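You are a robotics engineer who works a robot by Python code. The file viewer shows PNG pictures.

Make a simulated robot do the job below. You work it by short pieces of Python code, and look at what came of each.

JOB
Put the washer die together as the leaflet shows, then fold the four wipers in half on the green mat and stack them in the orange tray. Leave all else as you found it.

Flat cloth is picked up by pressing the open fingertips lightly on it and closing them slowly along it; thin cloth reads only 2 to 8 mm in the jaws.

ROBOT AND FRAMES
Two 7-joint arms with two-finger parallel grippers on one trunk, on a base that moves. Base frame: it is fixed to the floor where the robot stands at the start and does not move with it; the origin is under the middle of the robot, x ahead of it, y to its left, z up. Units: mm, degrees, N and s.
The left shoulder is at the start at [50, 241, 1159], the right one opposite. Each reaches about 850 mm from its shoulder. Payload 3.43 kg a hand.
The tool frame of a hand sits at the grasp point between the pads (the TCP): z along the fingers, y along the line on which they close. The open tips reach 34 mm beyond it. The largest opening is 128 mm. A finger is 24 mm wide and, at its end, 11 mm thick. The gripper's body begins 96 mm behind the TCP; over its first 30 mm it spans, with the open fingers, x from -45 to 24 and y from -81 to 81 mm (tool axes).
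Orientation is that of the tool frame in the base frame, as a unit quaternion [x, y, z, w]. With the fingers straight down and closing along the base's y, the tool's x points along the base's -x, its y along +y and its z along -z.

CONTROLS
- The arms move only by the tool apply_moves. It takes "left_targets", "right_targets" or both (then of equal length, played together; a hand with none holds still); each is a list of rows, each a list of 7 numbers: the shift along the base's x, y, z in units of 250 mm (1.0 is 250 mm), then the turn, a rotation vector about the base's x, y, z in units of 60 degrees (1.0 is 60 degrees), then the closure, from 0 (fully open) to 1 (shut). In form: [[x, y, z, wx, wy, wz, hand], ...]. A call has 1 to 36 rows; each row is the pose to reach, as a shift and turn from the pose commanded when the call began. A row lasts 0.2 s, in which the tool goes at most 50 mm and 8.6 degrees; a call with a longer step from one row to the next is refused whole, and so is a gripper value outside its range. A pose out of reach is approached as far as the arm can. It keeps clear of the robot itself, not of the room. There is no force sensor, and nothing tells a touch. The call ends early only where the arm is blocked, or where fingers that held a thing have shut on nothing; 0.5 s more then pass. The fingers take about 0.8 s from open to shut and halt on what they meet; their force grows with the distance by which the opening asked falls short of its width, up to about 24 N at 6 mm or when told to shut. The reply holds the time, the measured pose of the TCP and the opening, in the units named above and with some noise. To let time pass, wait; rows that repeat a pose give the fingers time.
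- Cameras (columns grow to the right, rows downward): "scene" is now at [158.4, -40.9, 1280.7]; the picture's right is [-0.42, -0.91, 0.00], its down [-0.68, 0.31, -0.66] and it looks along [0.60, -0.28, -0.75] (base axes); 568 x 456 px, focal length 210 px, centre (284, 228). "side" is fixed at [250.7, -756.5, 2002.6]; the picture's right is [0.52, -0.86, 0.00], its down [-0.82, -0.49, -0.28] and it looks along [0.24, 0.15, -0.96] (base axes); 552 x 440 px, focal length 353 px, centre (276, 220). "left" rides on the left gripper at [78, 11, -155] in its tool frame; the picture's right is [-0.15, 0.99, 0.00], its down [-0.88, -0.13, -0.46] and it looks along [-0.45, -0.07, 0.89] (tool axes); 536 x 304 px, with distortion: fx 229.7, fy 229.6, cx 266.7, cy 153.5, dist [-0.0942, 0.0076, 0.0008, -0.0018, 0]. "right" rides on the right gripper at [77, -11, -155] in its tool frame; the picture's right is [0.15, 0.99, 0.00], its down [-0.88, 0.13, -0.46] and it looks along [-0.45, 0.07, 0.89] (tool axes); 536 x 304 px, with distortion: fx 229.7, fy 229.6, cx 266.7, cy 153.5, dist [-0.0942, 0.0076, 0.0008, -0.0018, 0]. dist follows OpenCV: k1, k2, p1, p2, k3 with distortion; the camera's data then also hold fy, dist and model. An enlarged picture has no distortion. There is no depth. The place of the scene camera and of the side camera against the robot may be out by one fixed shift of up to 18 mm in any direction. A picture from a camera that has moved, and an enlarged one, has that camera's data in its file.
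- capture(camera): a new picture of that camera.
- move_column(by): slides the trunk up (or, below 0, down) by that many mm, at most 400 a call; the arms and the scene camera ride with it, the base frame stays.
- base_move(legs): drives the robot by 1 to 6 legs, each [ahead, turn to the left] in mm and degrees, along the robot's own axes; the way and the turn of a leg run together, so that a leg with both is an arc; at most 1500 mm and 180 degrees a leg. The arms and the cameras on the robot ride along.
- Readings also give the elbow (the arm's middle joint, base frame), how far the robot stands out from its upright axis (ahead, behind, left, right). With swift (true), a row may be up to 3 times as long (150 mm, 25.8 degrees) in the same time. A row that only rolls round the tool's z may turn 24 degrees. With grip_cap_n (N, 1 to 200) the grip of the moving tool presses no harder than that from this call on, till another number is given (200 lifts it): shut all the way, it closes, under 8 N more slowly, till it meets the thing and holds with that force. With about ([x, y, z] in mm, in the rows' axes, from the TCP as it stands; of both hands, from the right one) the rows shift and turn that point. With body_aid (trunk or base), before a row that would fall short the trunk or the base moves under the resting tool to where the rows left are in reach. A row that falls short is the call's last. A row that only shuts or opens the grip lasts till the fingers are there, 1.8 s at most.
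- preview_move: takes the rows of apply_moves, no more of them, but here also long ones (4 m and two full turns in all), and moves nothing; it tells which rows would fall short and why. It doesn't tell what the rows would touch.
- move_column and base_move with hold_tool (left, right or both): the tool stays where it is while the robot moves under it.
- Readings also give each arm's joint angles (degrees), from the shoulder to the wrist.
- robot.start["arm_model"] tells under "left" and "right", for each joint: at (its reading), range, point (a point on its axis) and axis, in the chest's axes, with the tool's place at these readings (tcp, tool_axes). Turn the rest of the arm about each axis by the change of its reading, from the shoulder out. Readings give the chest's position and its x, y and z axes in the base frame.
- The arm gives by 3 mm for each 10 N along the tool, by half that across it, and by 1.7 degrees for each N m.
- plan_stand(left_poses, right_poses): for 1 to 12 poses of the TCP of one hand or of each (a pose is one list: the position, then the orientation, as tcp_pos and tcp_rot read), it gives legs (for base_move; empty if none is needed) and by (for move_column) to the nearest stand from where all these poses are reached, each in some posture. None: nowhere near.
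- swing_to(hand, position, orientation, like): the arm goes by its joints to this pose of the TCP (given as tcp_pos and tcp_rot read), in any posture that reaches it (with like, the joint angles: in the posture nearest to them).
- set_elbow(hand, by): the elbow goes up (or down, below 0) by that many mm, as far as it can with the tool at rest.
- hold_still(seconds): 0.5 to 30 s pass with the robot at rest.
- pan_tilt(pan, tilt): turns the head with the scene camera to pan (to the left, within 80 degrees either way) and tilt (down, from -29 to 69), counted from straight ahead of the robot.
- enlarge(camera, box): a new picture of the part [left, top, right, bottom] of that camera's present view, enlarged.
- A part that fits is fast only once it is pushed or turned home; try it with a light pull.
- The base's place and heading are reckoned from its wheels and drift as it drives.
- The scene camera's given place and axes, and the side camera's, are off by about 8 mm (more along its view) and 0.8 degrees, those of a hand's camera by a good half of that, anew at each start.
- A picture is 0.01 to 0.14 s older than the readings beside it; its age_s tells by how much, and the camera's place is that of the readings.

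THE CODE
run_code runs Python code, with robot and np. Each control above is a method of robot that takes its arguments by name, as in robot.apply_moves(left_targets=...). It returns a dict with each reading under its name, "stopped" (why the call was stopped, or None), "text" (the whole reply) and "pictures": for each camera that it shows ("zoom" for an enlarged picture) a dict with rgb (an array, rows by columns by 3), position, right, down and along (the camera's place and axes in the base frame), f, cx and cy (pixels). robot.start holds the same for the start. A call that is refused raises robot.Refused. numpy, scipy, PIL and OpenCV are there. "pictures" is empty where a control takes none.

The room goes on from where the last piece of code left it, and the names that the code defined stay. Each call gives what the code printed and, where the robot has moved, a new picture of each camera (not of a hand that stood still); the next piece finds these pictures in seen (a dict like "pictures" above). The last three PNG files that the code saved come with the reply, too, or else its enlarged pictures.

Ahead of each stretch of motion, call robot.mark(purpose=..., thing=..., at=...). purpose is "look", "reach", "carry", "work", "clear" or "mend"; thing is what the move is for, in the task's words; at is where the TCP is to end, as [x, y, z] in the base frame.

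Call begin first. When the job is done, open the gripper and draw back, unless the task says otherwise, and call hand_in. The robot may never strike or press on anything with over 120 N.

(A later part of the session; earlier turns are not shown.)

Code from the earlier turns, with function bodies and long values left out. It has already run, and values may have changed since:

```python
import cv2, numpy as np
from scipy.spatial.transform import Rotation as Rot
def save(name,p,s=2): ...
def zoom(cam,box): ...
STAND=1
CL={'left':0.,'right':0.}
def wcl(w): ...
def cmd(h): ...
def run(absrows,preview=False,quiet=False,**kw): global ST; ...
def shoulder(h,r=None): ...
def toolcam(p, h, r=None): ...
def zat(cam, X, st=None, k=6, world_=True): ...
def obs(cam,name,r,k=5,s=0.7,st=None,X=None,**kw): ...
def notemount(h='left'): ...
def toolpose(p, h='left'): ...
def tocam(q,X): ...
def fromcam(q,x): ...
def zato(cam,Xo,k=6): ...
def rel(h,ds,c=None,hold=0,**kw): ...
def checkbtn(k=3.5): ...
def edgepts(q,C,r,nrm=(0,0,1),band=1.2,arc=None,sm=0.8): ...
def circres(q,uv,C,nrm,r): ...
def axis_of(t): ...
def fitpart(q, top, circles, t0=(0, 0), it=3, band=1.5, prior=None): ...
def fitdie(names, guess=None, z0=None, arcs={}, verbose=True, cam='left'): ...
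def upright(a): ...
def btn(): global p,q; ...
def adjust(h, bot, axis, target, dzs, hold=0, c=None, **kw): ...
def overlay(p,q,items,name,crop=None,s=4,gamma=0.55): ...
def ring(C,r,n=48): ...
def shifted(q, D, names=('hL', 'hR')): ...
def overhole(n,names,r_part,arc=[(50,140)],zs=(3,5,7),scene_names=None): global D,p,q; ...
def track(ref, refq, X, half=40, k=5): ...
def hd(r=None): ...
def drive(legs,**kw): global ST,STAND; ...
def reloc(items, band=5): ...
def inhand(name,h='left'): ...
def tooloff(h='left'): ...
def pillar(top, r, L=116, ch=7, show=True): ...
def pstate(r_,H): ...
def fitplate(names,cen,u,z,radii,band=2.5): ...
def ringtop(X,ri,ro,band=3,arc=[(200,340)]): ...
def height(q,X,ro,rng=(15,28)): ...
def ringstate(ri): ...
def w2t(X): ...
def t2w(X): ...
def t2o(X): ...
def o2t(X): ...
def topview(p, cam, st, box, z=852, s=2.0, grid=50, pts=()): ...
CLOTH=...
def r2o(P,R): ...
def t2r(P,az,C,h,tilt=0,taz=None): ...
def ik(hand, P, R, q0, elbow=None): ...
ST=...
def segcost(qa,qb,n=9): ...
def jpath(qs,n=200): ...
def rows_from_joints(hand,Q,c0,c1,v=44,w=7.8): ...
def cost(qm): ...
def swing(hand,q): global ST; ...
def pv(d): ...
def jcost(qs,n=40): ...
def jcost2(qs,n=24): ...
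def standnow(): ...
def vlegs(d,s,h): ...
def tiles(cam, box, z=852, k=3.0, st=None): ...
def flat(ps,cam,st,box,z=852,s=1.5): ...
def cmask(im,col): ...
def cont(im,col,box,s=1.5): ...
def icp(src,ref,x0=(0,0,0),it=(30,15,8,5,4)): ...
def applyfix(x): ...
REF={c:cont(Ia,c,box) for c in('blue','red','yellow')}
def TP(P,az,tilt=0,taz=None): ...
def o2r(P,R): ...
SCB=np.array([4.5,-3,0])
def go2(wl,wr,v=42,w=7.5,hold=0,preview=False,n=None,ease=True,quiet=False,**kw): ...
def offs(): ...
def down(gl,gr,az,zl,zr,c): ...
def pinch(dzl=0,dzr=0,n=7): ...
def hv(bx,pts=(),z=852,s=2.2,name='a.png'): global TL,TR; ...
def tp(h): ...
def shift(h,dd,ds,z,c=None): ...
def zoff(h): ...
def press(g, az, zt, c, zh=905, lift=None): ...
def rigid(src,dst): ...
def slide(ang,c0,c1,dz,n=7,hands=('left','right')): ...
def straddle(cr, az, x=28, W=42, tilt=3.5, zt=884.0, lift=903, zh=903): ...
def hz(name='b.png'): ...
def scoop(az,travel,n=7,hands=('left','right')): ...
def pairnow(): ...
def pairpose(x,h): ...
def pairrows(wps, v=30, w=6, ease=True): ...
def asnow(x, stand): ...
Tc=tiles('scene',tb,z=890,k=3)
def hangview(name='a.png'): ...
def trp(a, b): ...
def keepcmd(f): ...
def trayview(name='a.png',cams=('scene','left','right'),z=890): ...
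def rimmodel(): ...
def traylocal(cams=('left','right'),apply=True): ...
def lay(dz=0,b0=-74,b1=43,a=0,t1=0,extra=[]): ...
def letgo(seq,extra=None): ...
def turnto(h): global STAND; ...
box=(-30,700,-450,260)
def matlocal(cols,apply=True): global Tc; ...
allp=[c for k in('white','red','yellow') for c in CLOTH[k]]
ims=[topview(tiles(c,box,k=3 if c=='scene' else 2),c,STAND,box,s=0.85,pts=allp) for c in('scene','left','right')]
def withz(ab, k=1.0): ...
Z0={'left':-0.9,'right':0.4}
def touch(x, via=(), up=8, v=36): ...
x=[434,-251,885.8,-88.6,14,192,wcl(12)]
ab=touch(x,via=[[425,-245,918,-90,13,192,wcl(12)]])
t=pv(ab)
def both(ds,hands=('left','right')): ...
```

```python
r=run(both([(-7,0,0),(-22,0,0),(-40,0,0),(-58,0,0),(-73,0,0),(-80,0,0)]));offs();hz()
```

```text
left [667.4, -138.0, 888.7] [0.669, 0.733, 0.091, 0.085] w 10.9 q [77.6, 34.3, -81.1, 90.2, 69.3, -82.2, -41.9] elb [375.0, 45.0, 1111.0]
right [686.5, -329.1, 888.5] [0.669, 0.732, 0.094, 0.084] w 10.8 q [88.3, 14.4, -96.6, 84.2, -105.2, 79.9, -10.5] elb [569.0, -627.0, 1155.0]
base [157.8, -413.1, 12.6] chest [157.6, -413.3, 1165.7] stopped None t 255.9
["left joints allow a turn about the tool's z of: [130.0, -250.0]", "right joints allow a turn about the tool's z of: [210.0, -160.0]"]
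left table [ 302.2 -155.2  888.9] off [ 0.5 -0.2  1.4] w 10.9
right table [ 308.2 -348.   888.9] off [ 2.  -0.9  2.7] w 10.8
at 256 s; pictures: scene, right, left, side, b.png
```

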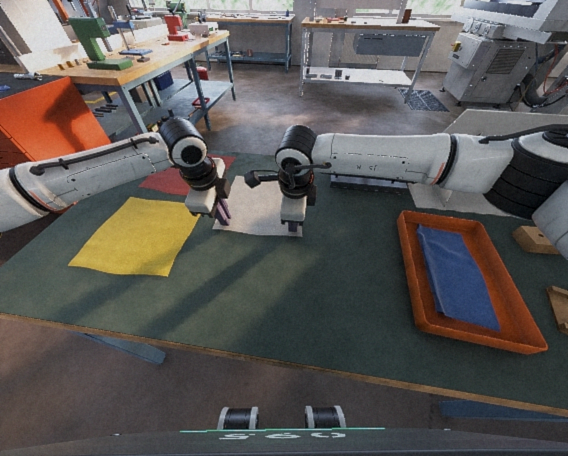

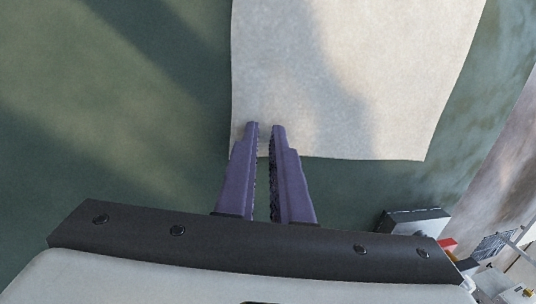

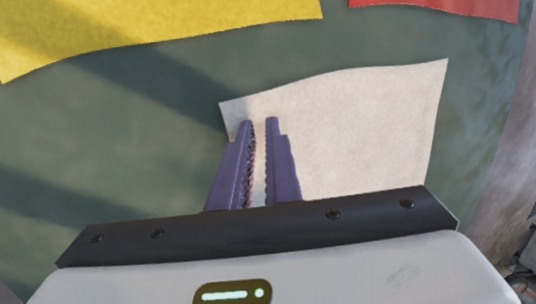

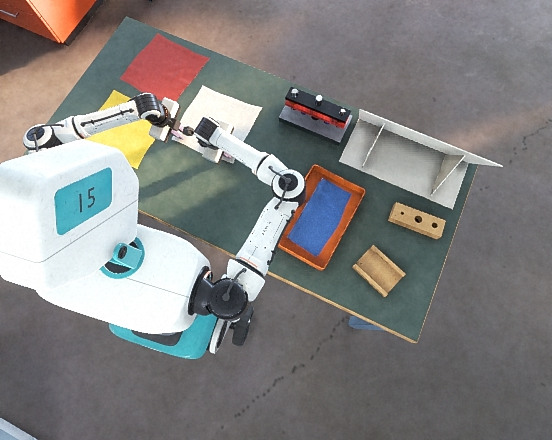

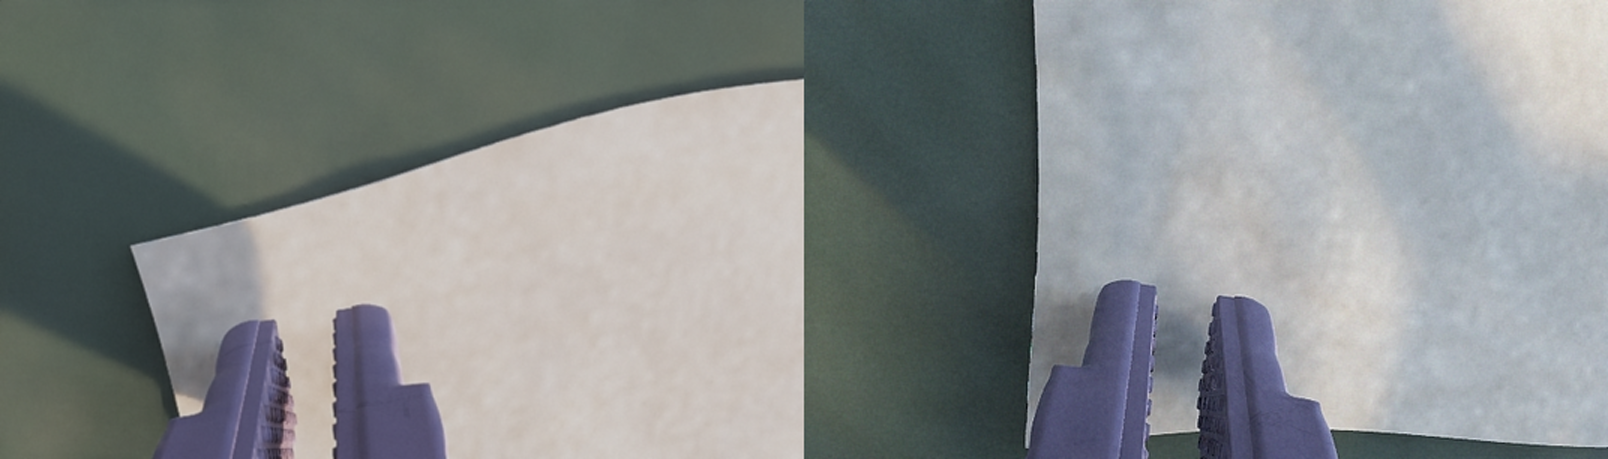

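```python
r=run(both([(-7,0,0),(-24,0,0),(-46,0,0),(-69,0,0),(-91,0,0),(-108,0,0),(-115,0,0)]));offs()
hv((130,450,-420,-80),s=2.4)
bw=(130,450,-420,-80);save('b.png',topview(tiles('scene',bw),'scene',STAND,bw,s=2.4),1)
```

```text
left [552.4, -145.8, 888.6] [0.669, 0.733, 0.093, 0.085] w 10.8 q [75.0, 48.0, -82.1, 119.0, 66.9, -85.3, -26.9] elb [317.0, 92.0, 1111.0]
right [571.7, -336.8, 888.5] [0.67, 0.732, 0.094, 0.085] w 10.7 q [88.4, 15.8, -97.4, 107.7, -108.3, 85.6, 11.2] elb [570.0, -635.0, 1155.0]
base [157.9, -413.1, 12.6] chest [157.6, -413.4, 1165.5] stopped None t 257.7
["left joints allow a turn about the tool's z of: [150.0, -220.0]", "right joints allow a turn about the tool's z of: [180.0, -180.0]"]
left table [ 186.9 -155.5  888.9] off [ 0.3 -0.4  1.4] w 10.8
right table [ 193.2 -348.   889. ] off [ 1.9 -0.9  2.8] w 10.7
at 258 s; pictures: scene, right, left, side, a.png, b.png
```

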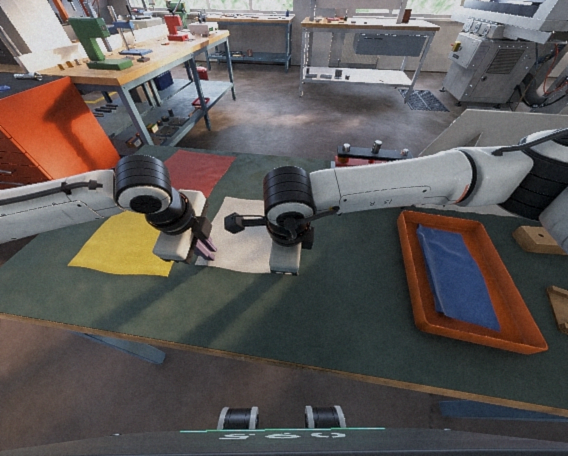

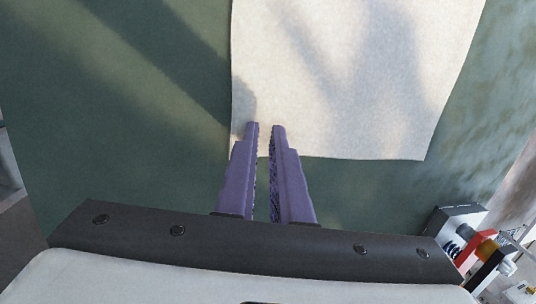

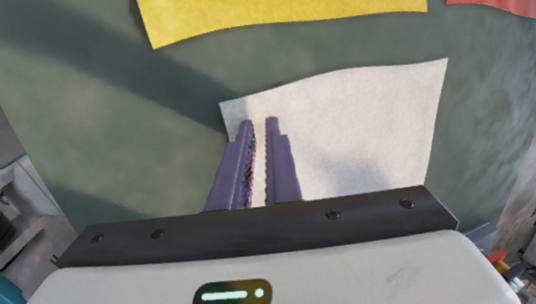

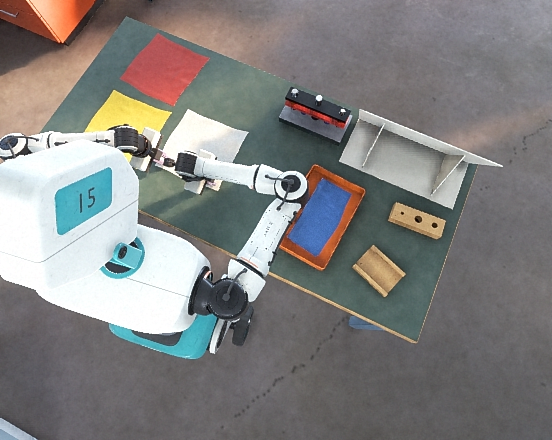

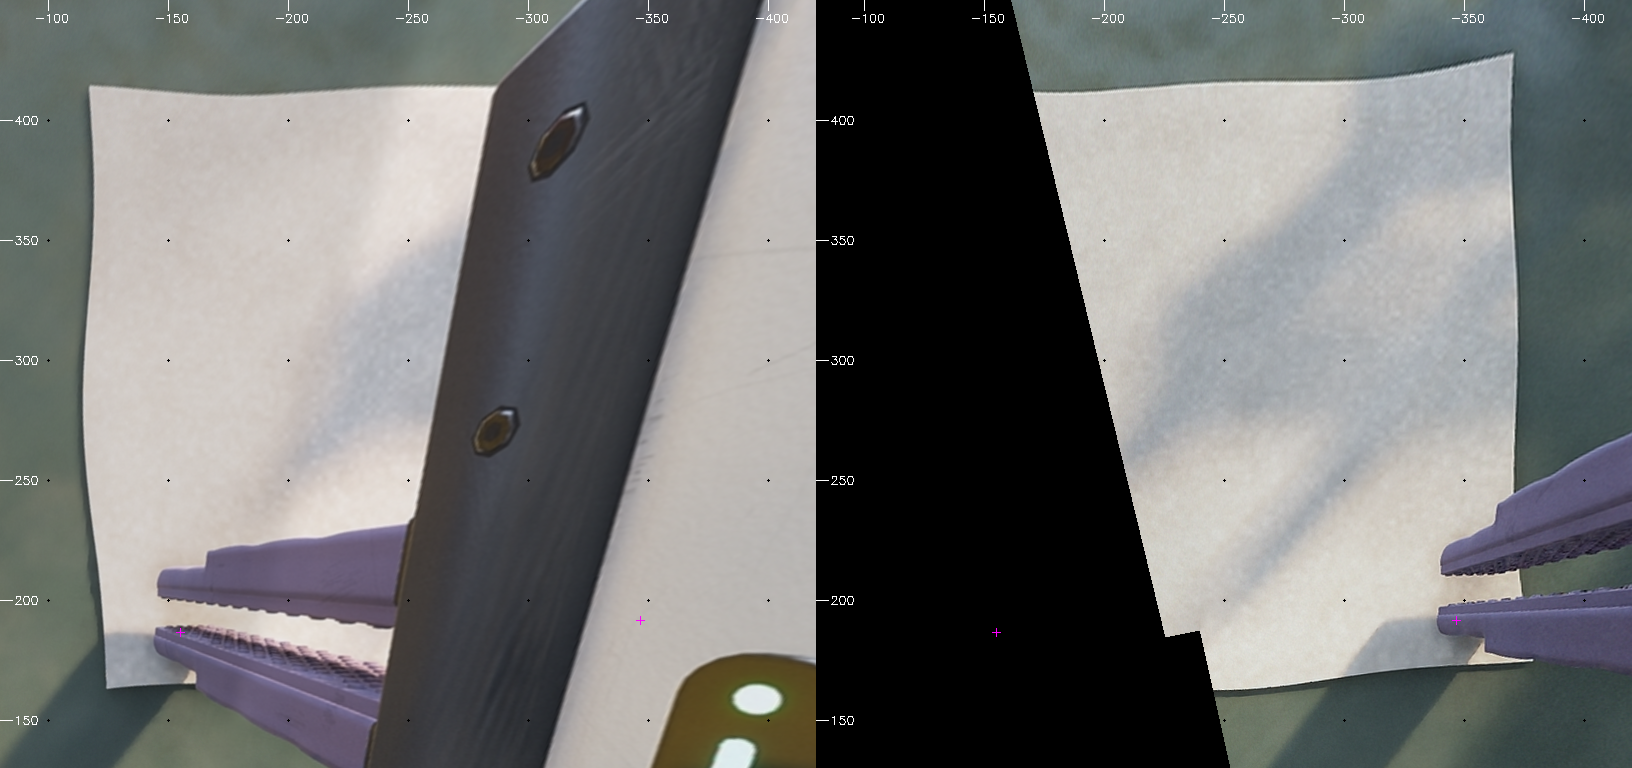

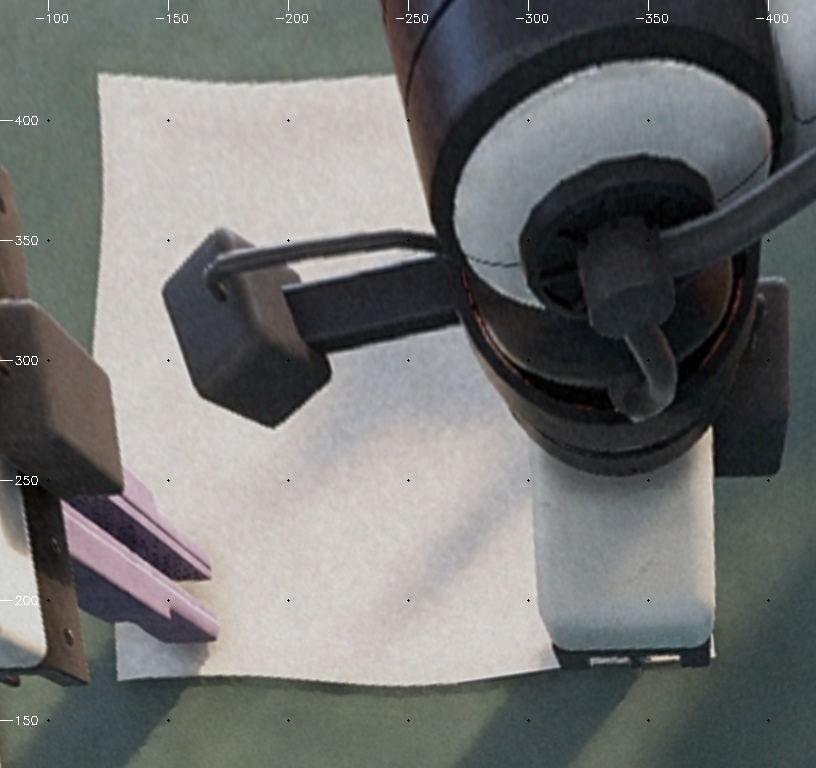

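```python
def pairof(gl,gr):
    gl=np.array(gl,float);gr=np.array(gr,float);v=gr-gl;az=np.degrees(np.arctan2(v[1],v[0]));return (gl+gr)/2,az,np.linalg.norm(v)
m,AZ,SP=pairof((288.7,-146),(297.5,-341));W0=39;x0=pairnow()
x=[*m,882.4,AZ,0,SP,wcl(W0)]
ab=touch(x,via=[[x0[0]+1,x0[1],902],[x0[0]+55,m[1],916,AZ,6,SP,wcl(W0)],[m[0]-4,m[1],906,AZ,0]],v=28,up=9);t=pv(ab);print(len(ab['left']),t)
robot.mark(purpose='reach',thing='white wiper',at=[float(v) for v in ab['left'][-1][0]])
if t.startswith('every'): r=run(ab);offs();hv((130,450,-420,-80),s=2.4)
```

```text
9 every row is in reach
left [653.3, -129.9, 885.6] [0.667, 0.745, 0.001, 0.002] w 38.8 q [79.4, 29.1, -81.4, 76.9, 80.2, -91.0, -49.3] elb [394.0, 24.0, 1118.0]
right [674.8, -323.5, 885.4] [0.665, 0.747, 0.0, 0.0] w 39.0 q [85.9, 9.9, -92.2, 69.7, -92.8, 85.9, -23.9] elb [567.0, -603.0, 1144.0]
base [157.8, -413.1, 12.6] chest [156.9, -413.4, 1166.5] stopped None t 259.7
["left joints allow a turn about the tool's z of: [120.0, -220.0]", "right joints allow a turn about the tool's z of: [200.0, -140.0]"]
left table [ 288.6 -146.3  885.7] off [-0.1 -0.3  2.4] w 38.8
right table [ 296.9 -341.5  885.6] off [-0.5 -0.6  3.6] w 39.0
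at 260 s; pictures: scene, right, left, side, a.png
```

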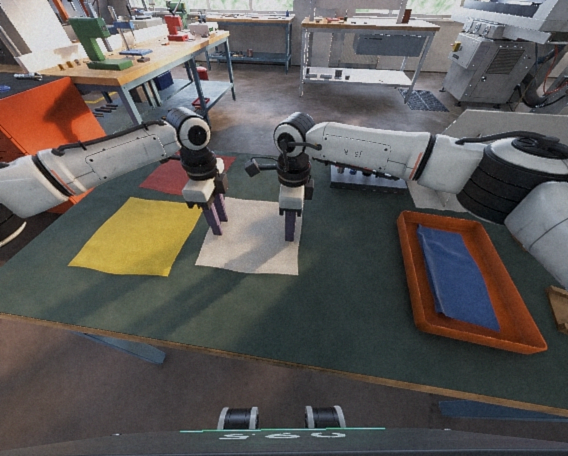

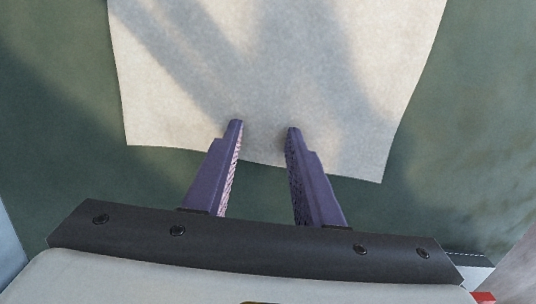

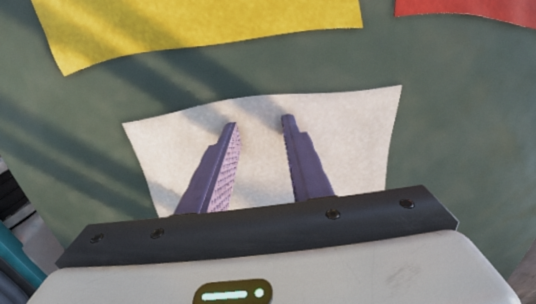

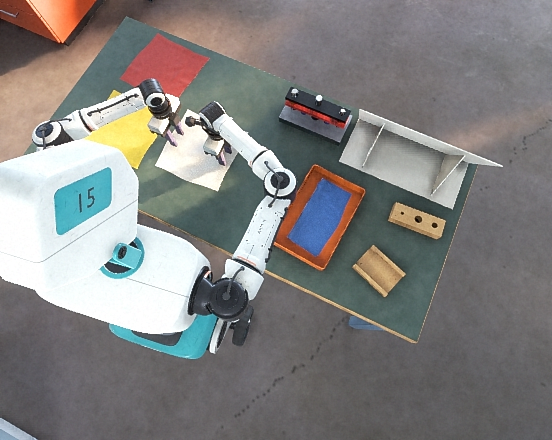

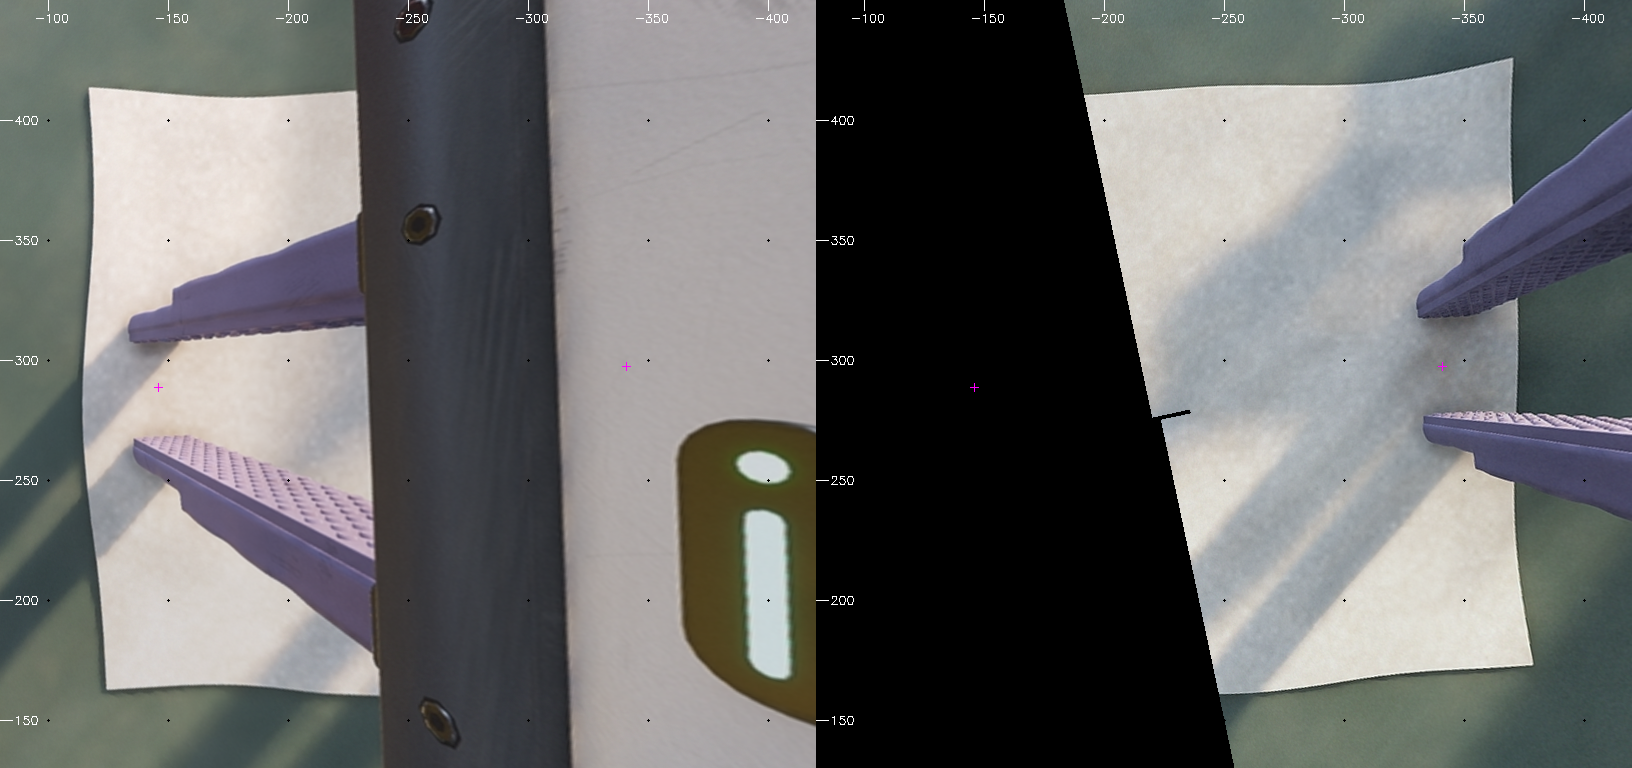

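```python
def pinch(n=6):
    ab={}
    for h in('left','right'):
        P,R=cmd(h);ab[h]=[(P+[0,0,0.1*(i+1)],R,CL[h]+(1-CL[h])*min(1,(i+1)/n)) for i in range(n+1)]
    return run(ab)
robot.mark(purpose='work',thing='white wiper',at=[float(v) for v in cmd('left')[0]])
r=pinch();offs();hv((130,450,-420,-80),s=2.4);hz()
```

```text
left [654.0, -130.4, 885.8] [0.668, 0.744, 0.002, 0.003] w 2.3 q [79.4, 29.0, -81.3, 77.0, 80.0, -91.0, -49.3] elb [394.0, 23.0, 1118.0]
right [675.2, -323.3, 885.4] [0.665, 0.747, 0.001, -0.001] w 2.3 q [85.9, 9.9, -92.1, 69.7, -92.8, 85.8, -24.1] elb [567.0, -603.0, 1143.0]
base [157.9, -413.1, 12.6] chest [157.2, -413.4, 1166.3] stopped None t 263.2
["left joints allow a turn about the tool's z of: [120.0, -220.0]", "right joints allow a turn about the tool's z of: [200.0, -140.0]"]
left table [ 289.3 -146.7  885.9] off [ 0.7 -0.7  1.9] w 2.3
right table [ 297.5 -341.3  885.5] off [-0.  -0.3  2.8] w 2.3
at 263 s; pictures: scene, right, left, side, a.png, b.png
```

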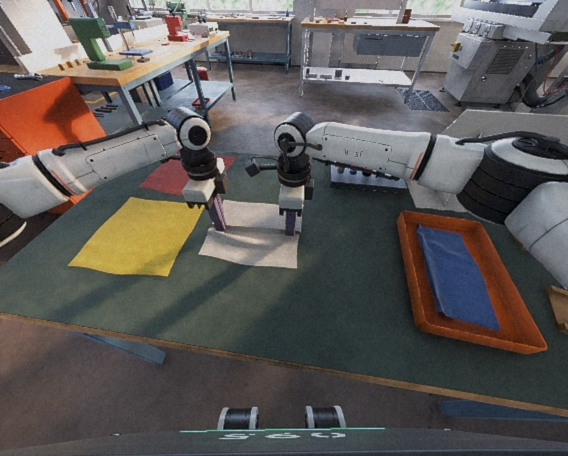

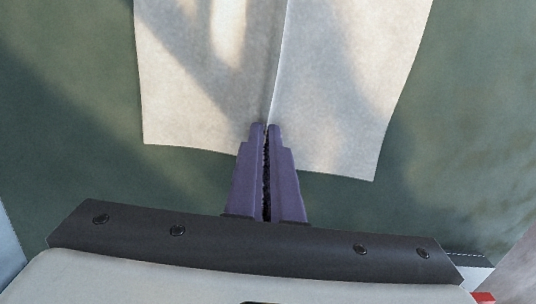

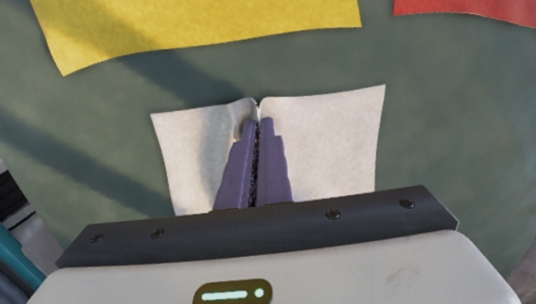

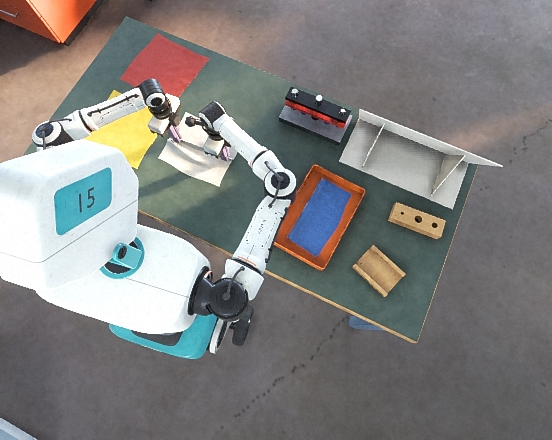

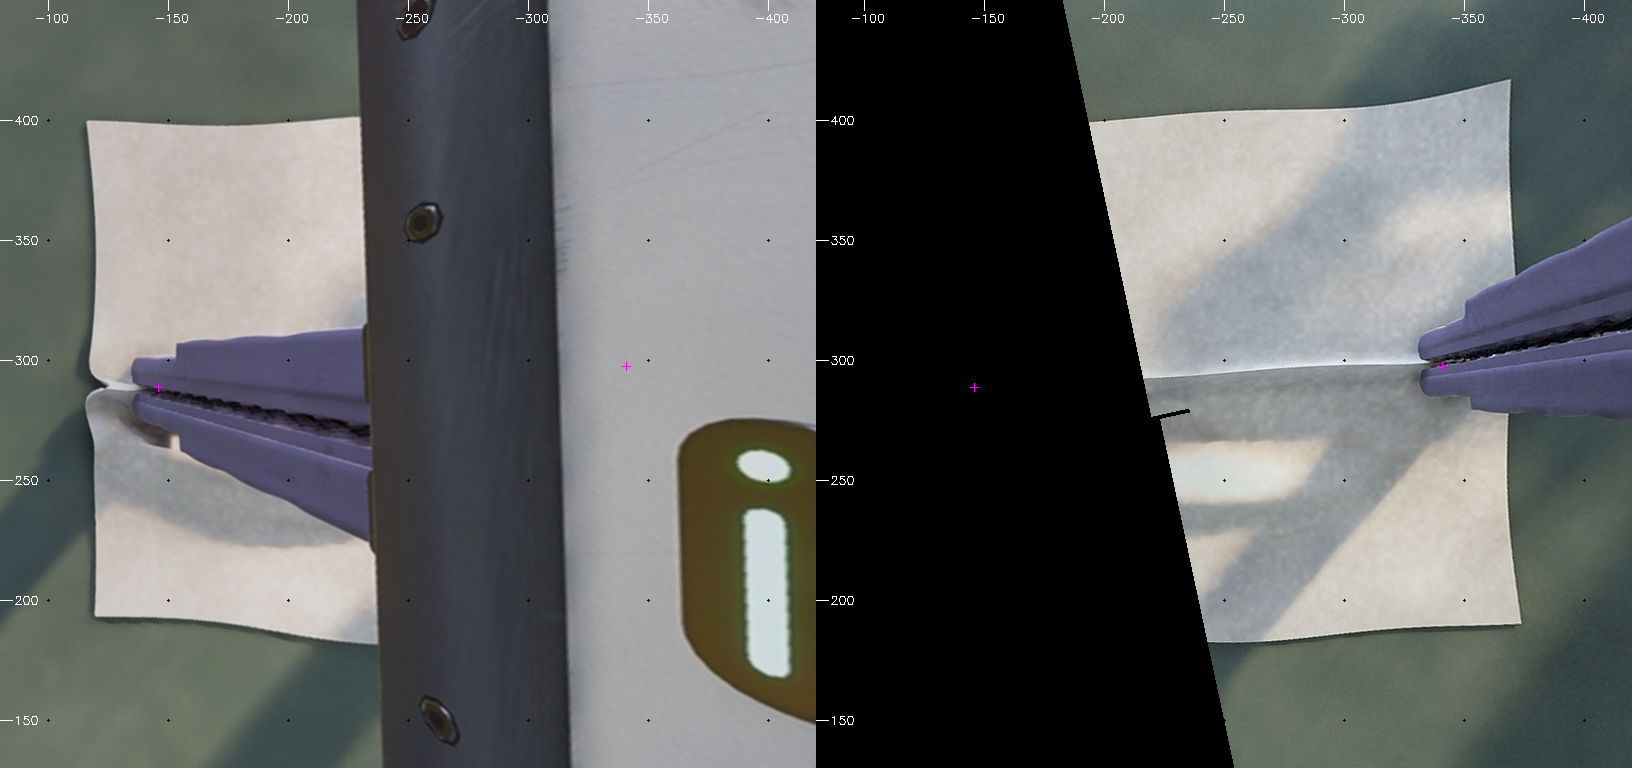

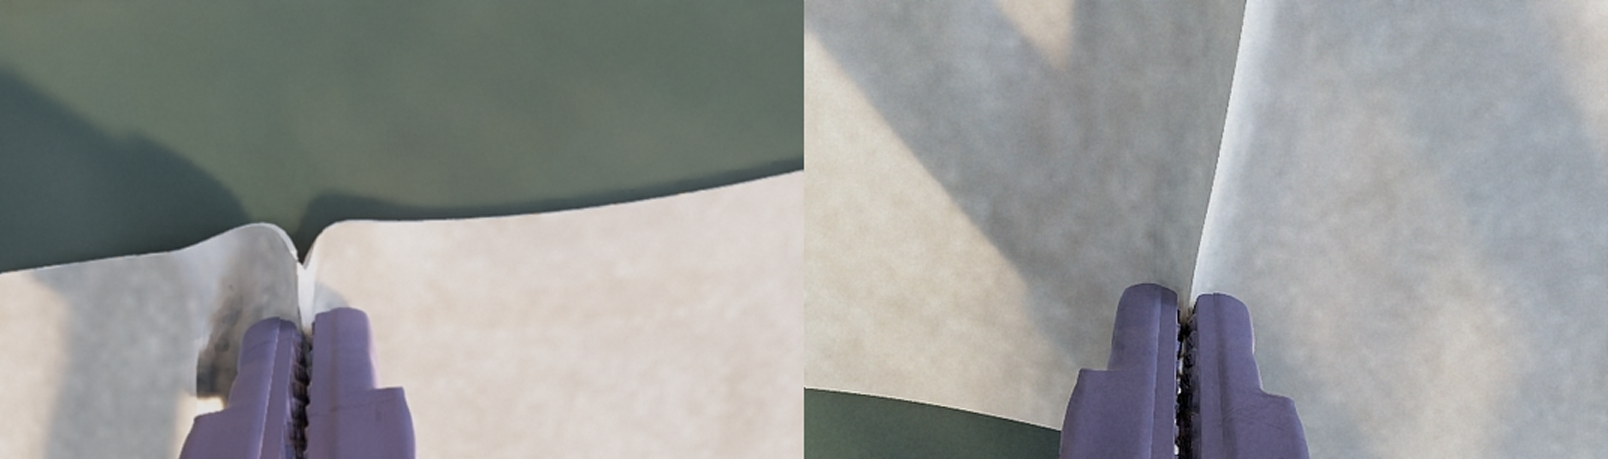

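```python
def foldrows(fw=12):
    x=pairnow();u=np.array([np.cos(np.radians(x[3]+90)),np.sin(np.radians(x[3]+90))])
    prof=[(0,900),(fw*0.5,950),(fw,998),(fw-24,1008),(fw-57,996),(fw-102,955),(fw-142,918),(fw-168,896),(fw-176,892)]
    ab=pairrows([[*(x[:2]+a*u),z,x[3],0,x[5]+1] for a,z in prof],v=23)
    for a,z,w in [(1,892,14),(5,892,32),(8,893,42),(8,899,42),(6,908,42),(4,913,42)]:
        y=np.r_[x[:2]+(fw-176-a)*u,z,x[3],0,x[5]+1,wcl(w)]
        for h in ab: ab[h].append(pairpose(y,h))
    return ab
ab=foldrows();t=pv(ab);print(len(ab['left']),t)
robot.mark(purpose='work',thing='white wiper',at=[float(v) for v in ab['left'][-1][0]])
if t.startswith('every'): r=run(ab);offs();hv((60,290,-410,-70),s=2.4,z=855);hz()
```

```text
23 every row is in reach
left [486.0, -148.5, 912.8] [0.667, 0.745, 0.001, -0.001] w 42.1 q [78.3, 49.2, -80.0, 121.5, 83.9, -94.9, -25.0] elb [314.0, 96.0, 1126.0]
right [508.4, -342.8, 913.0] [0.666, 0.746, -0.001, 0.001] w 41.6 q [88.0, 16.1, -91.2, 109.0, -92.4, 89.0, 9.1] elb [570.0, -637.0, 1155.0]
base [157.8, -413.1, 12.6] chest [157.6, -413.1, 1166.4] stopped None t 268.3
["left joints allow a turn about the tool's z of: [140.0, -200.0]", "right joints allow a turn about the tool's z of: [160.0, -180.0]"]
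left table [ 120.6 -153.6  912.9] off [-0.2 -0.5 -0.1] w 42.1
right table [ 129.7 -349.8  913.1] off [ 0.  -0.7  0.1] w 41.6
at 268 s; pictures: scene, right, left, side, a.png, b.png
```

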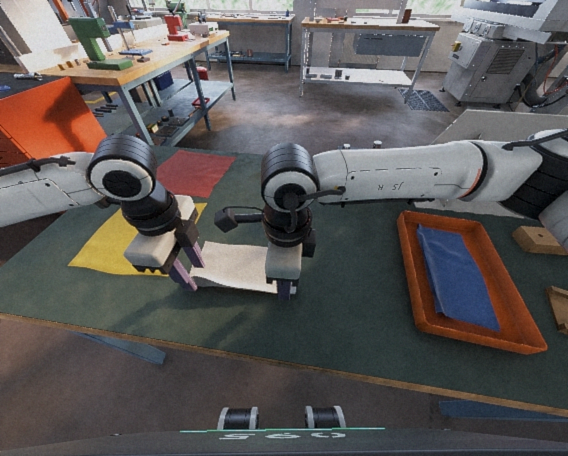

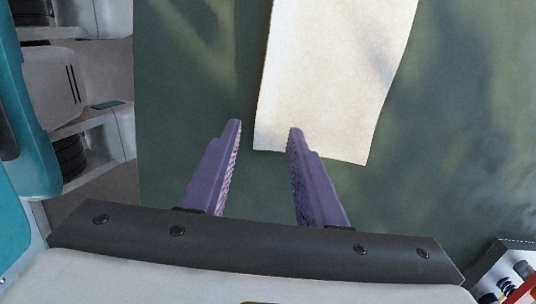

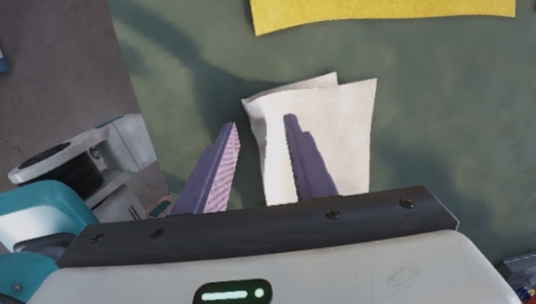

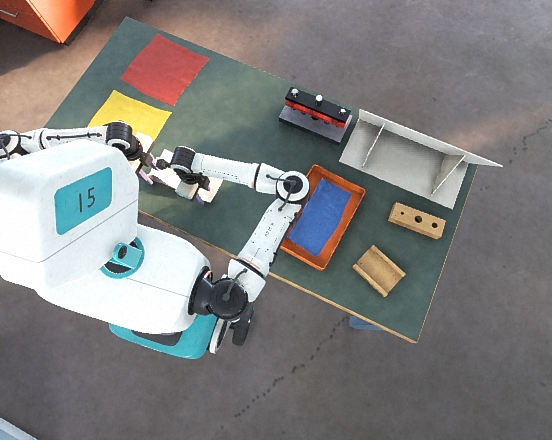

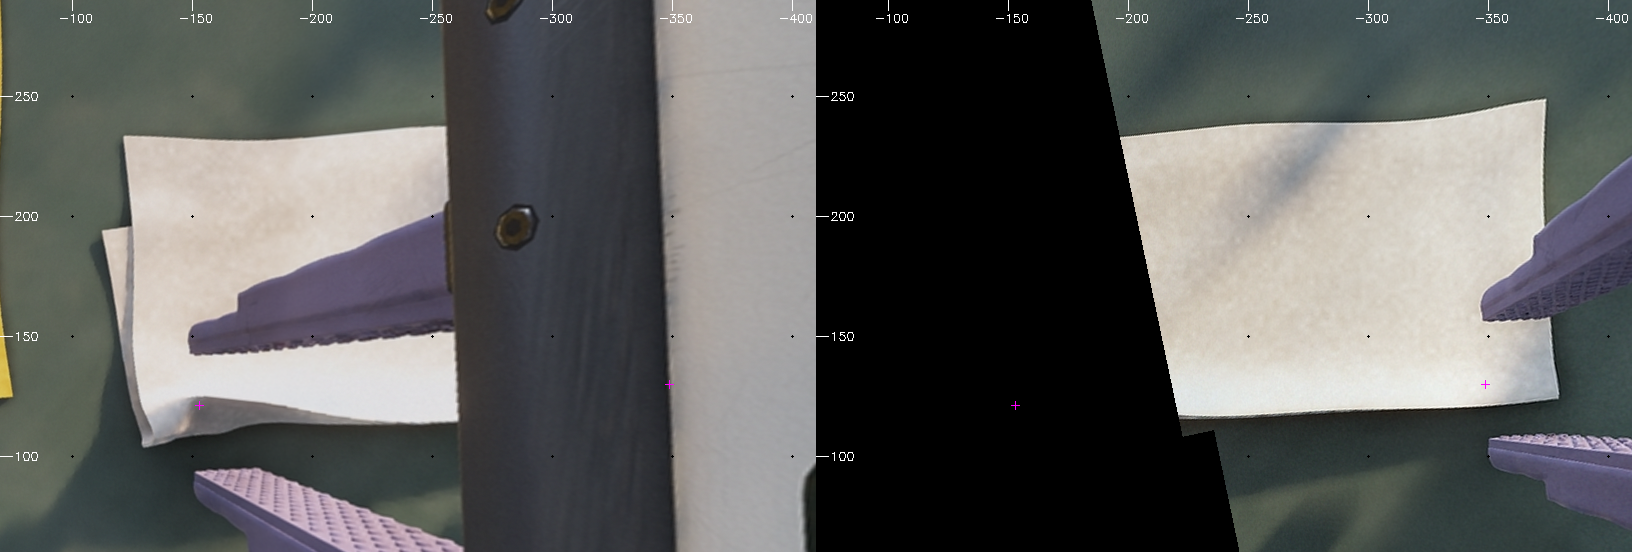

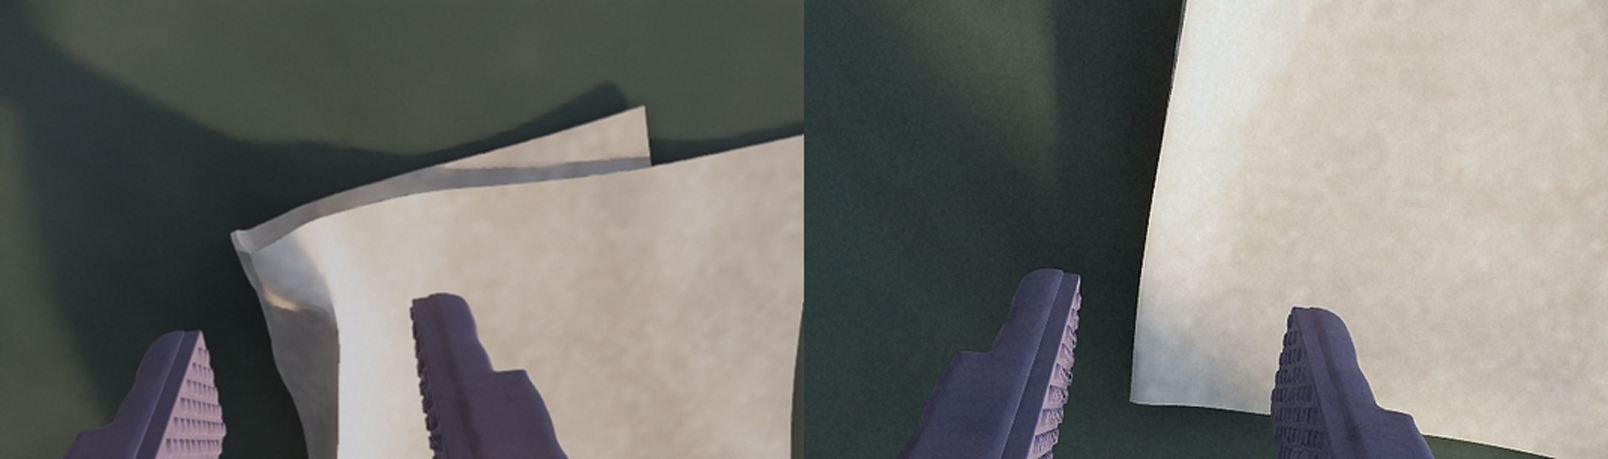

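```python
zd=zat('side',t2w([185,-370,860]),st=0,k=6);zs=zat('scene',t2w([150,-250,860]),k=3.6)
save('a.png',zd,2);save('b.png',zs,2)
zl=zoom('left',[230,60,350,128]);save('c.png',zl,2.5)
```

```text
at 268 s; pictures: a.png, b.png, c.png
```

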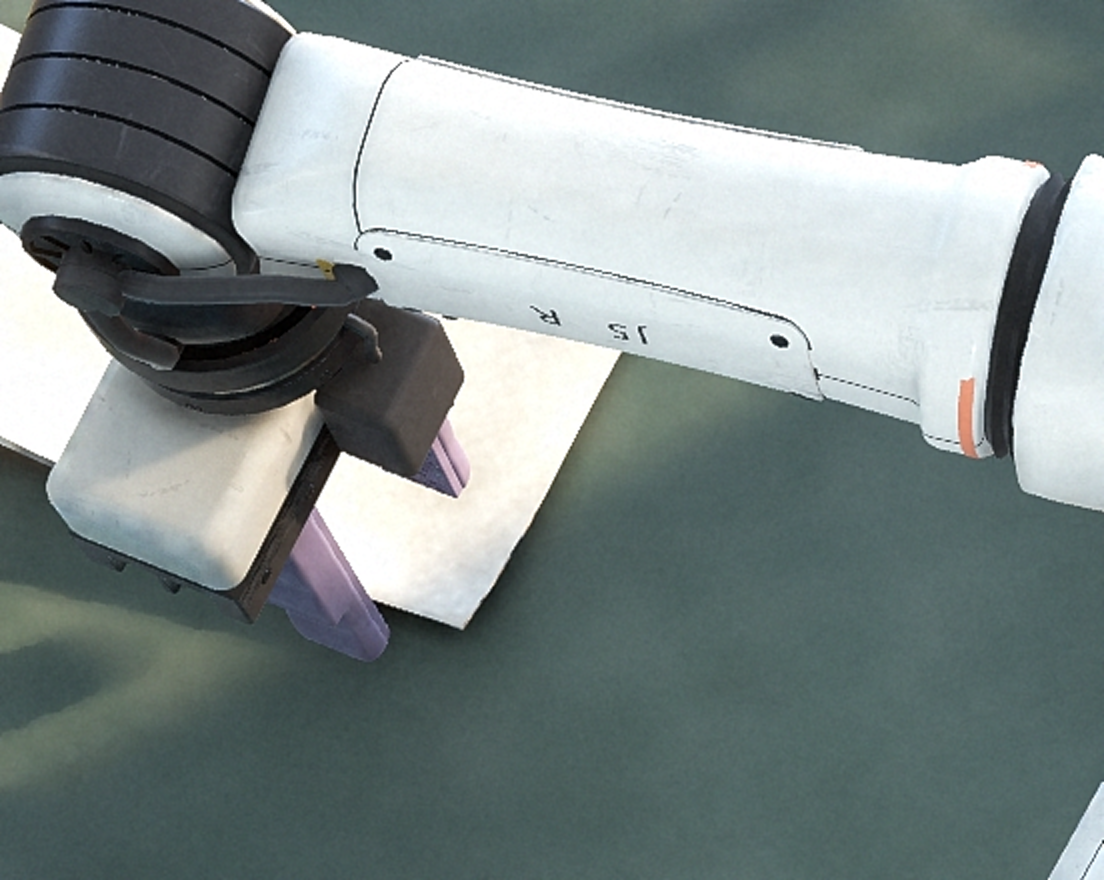

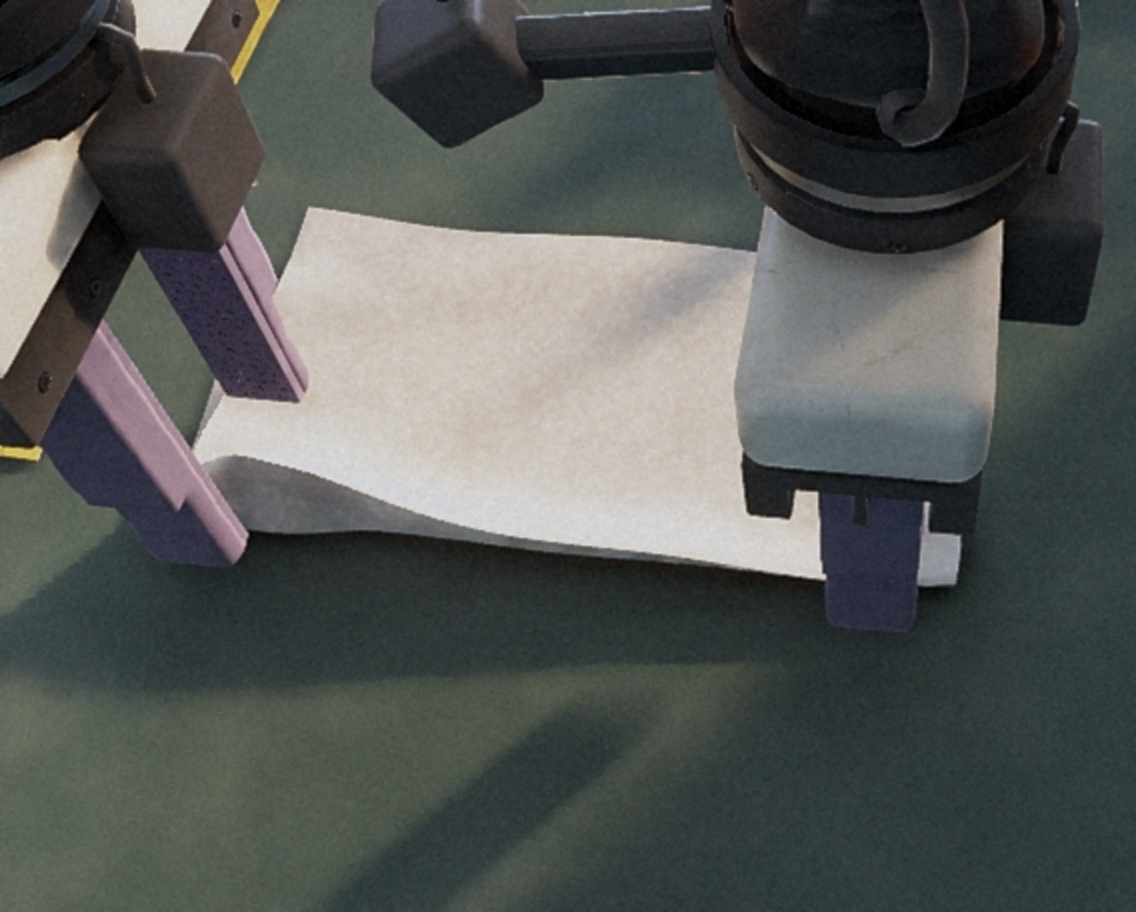

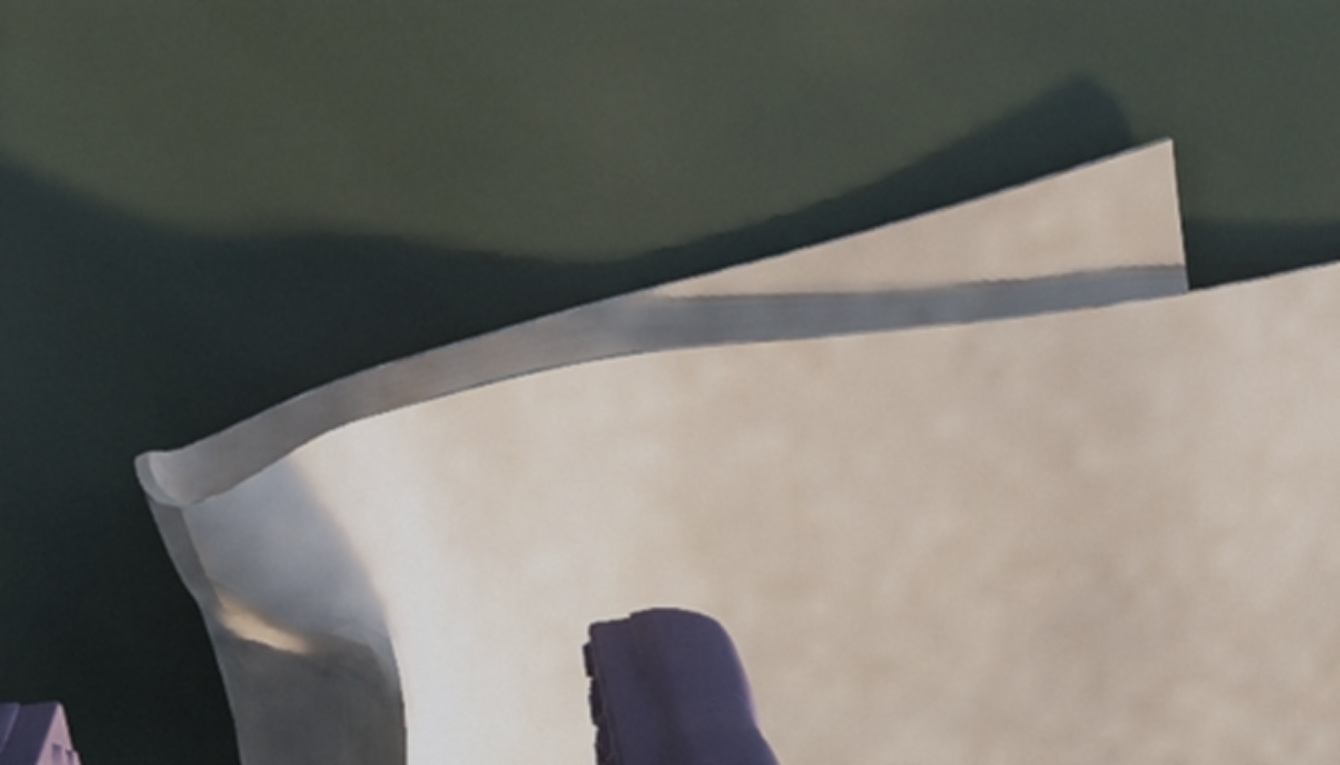

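```python
def square(gl,gr,src,dst,zt=885.7):
    global ST
    m,az,sp=pairof(gl,gr);x0=pairnow()
    ab=touch([*m,zt,az,0,sp,x0[6]],via=[[*(0.15*x0[:2]+0.85*m),909,az,0,sp]],v=26,up=9)
    # slide, planned from the end of the touch
    ang,c0,c1=rigid(src,dst);n=7
    for h in ab:
        P,R,c=ab[h][-1];p=o2t(P);ab[h].append((P,R,c))
        for f in (1-np.cos(np.pi*np.arange(1,n+1)/n))/2:
            A=Rot.from_euler('z',ang*f,degrees=True);q=A.apply(np.r_[p[:2]-c0,0])+np.r_[c0+(c1-c0)*f,p[2]]
            ab[h].append((t2o(q),A*R,c))
    return ab
Z0={h:zoff(h) for h in('left','right')};print(Z0);Z0={'left':-0.5,'right':0.3}
ab=square((170,-157),(183,-348),[(233,-122),(249,-374)],[(194,-112),(241,-359)]);t=pv(ab);print(len(ab['left']),t)
robot.mark(purpose='mend',thing='white wiper',at=[float(v) for v in ab['left'][-1][0]])
if t.startswith('every'): r=run(ab);offs();hv((50,280,-410,-70),s=2.4,z=855);hz()
```

```text
{'left': np.float64(-0.07951612748468051), 'right': np.float64(0.1353475263413202)}
14 every row is in reach
left [501.3, -148.6, 886.7] [0.609, 0.793, 0.001, -0.001] w 42.2 q [74.9, 47.3, -80.8, 117.5, 80.0, -93.0, -18.7] elb [319.0, 90.0, 1111.0]
right [551.5, -333.3, 886.6] [0.612, 0.791, 0.0, 0.002] w 41.5 q [85.7, 15.3, -93.2, 99.6, -94.9, 86.6, -7.4] elb [569.0, -632.0, 1143.0]
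base [157.8, -413.1, 12.6] chest [157.6, -413.3, 1166.4] stopped None t 271.5
["left joints allow a turn about the tool's z of: [150.0, -190.0]", "right joints allow a turn about the tool's z of: [180.0, -160.0]"]
left table [ 135.8 -154.8  886.8] off [ 0.1 -0.7  0.6] w 42.2
right table [ 173.3 -343.   886.8] off [ 1.  -1.   1.4] w 41.5
at 272 s; pictures: scene, right, left, side, a.png, b.png
```

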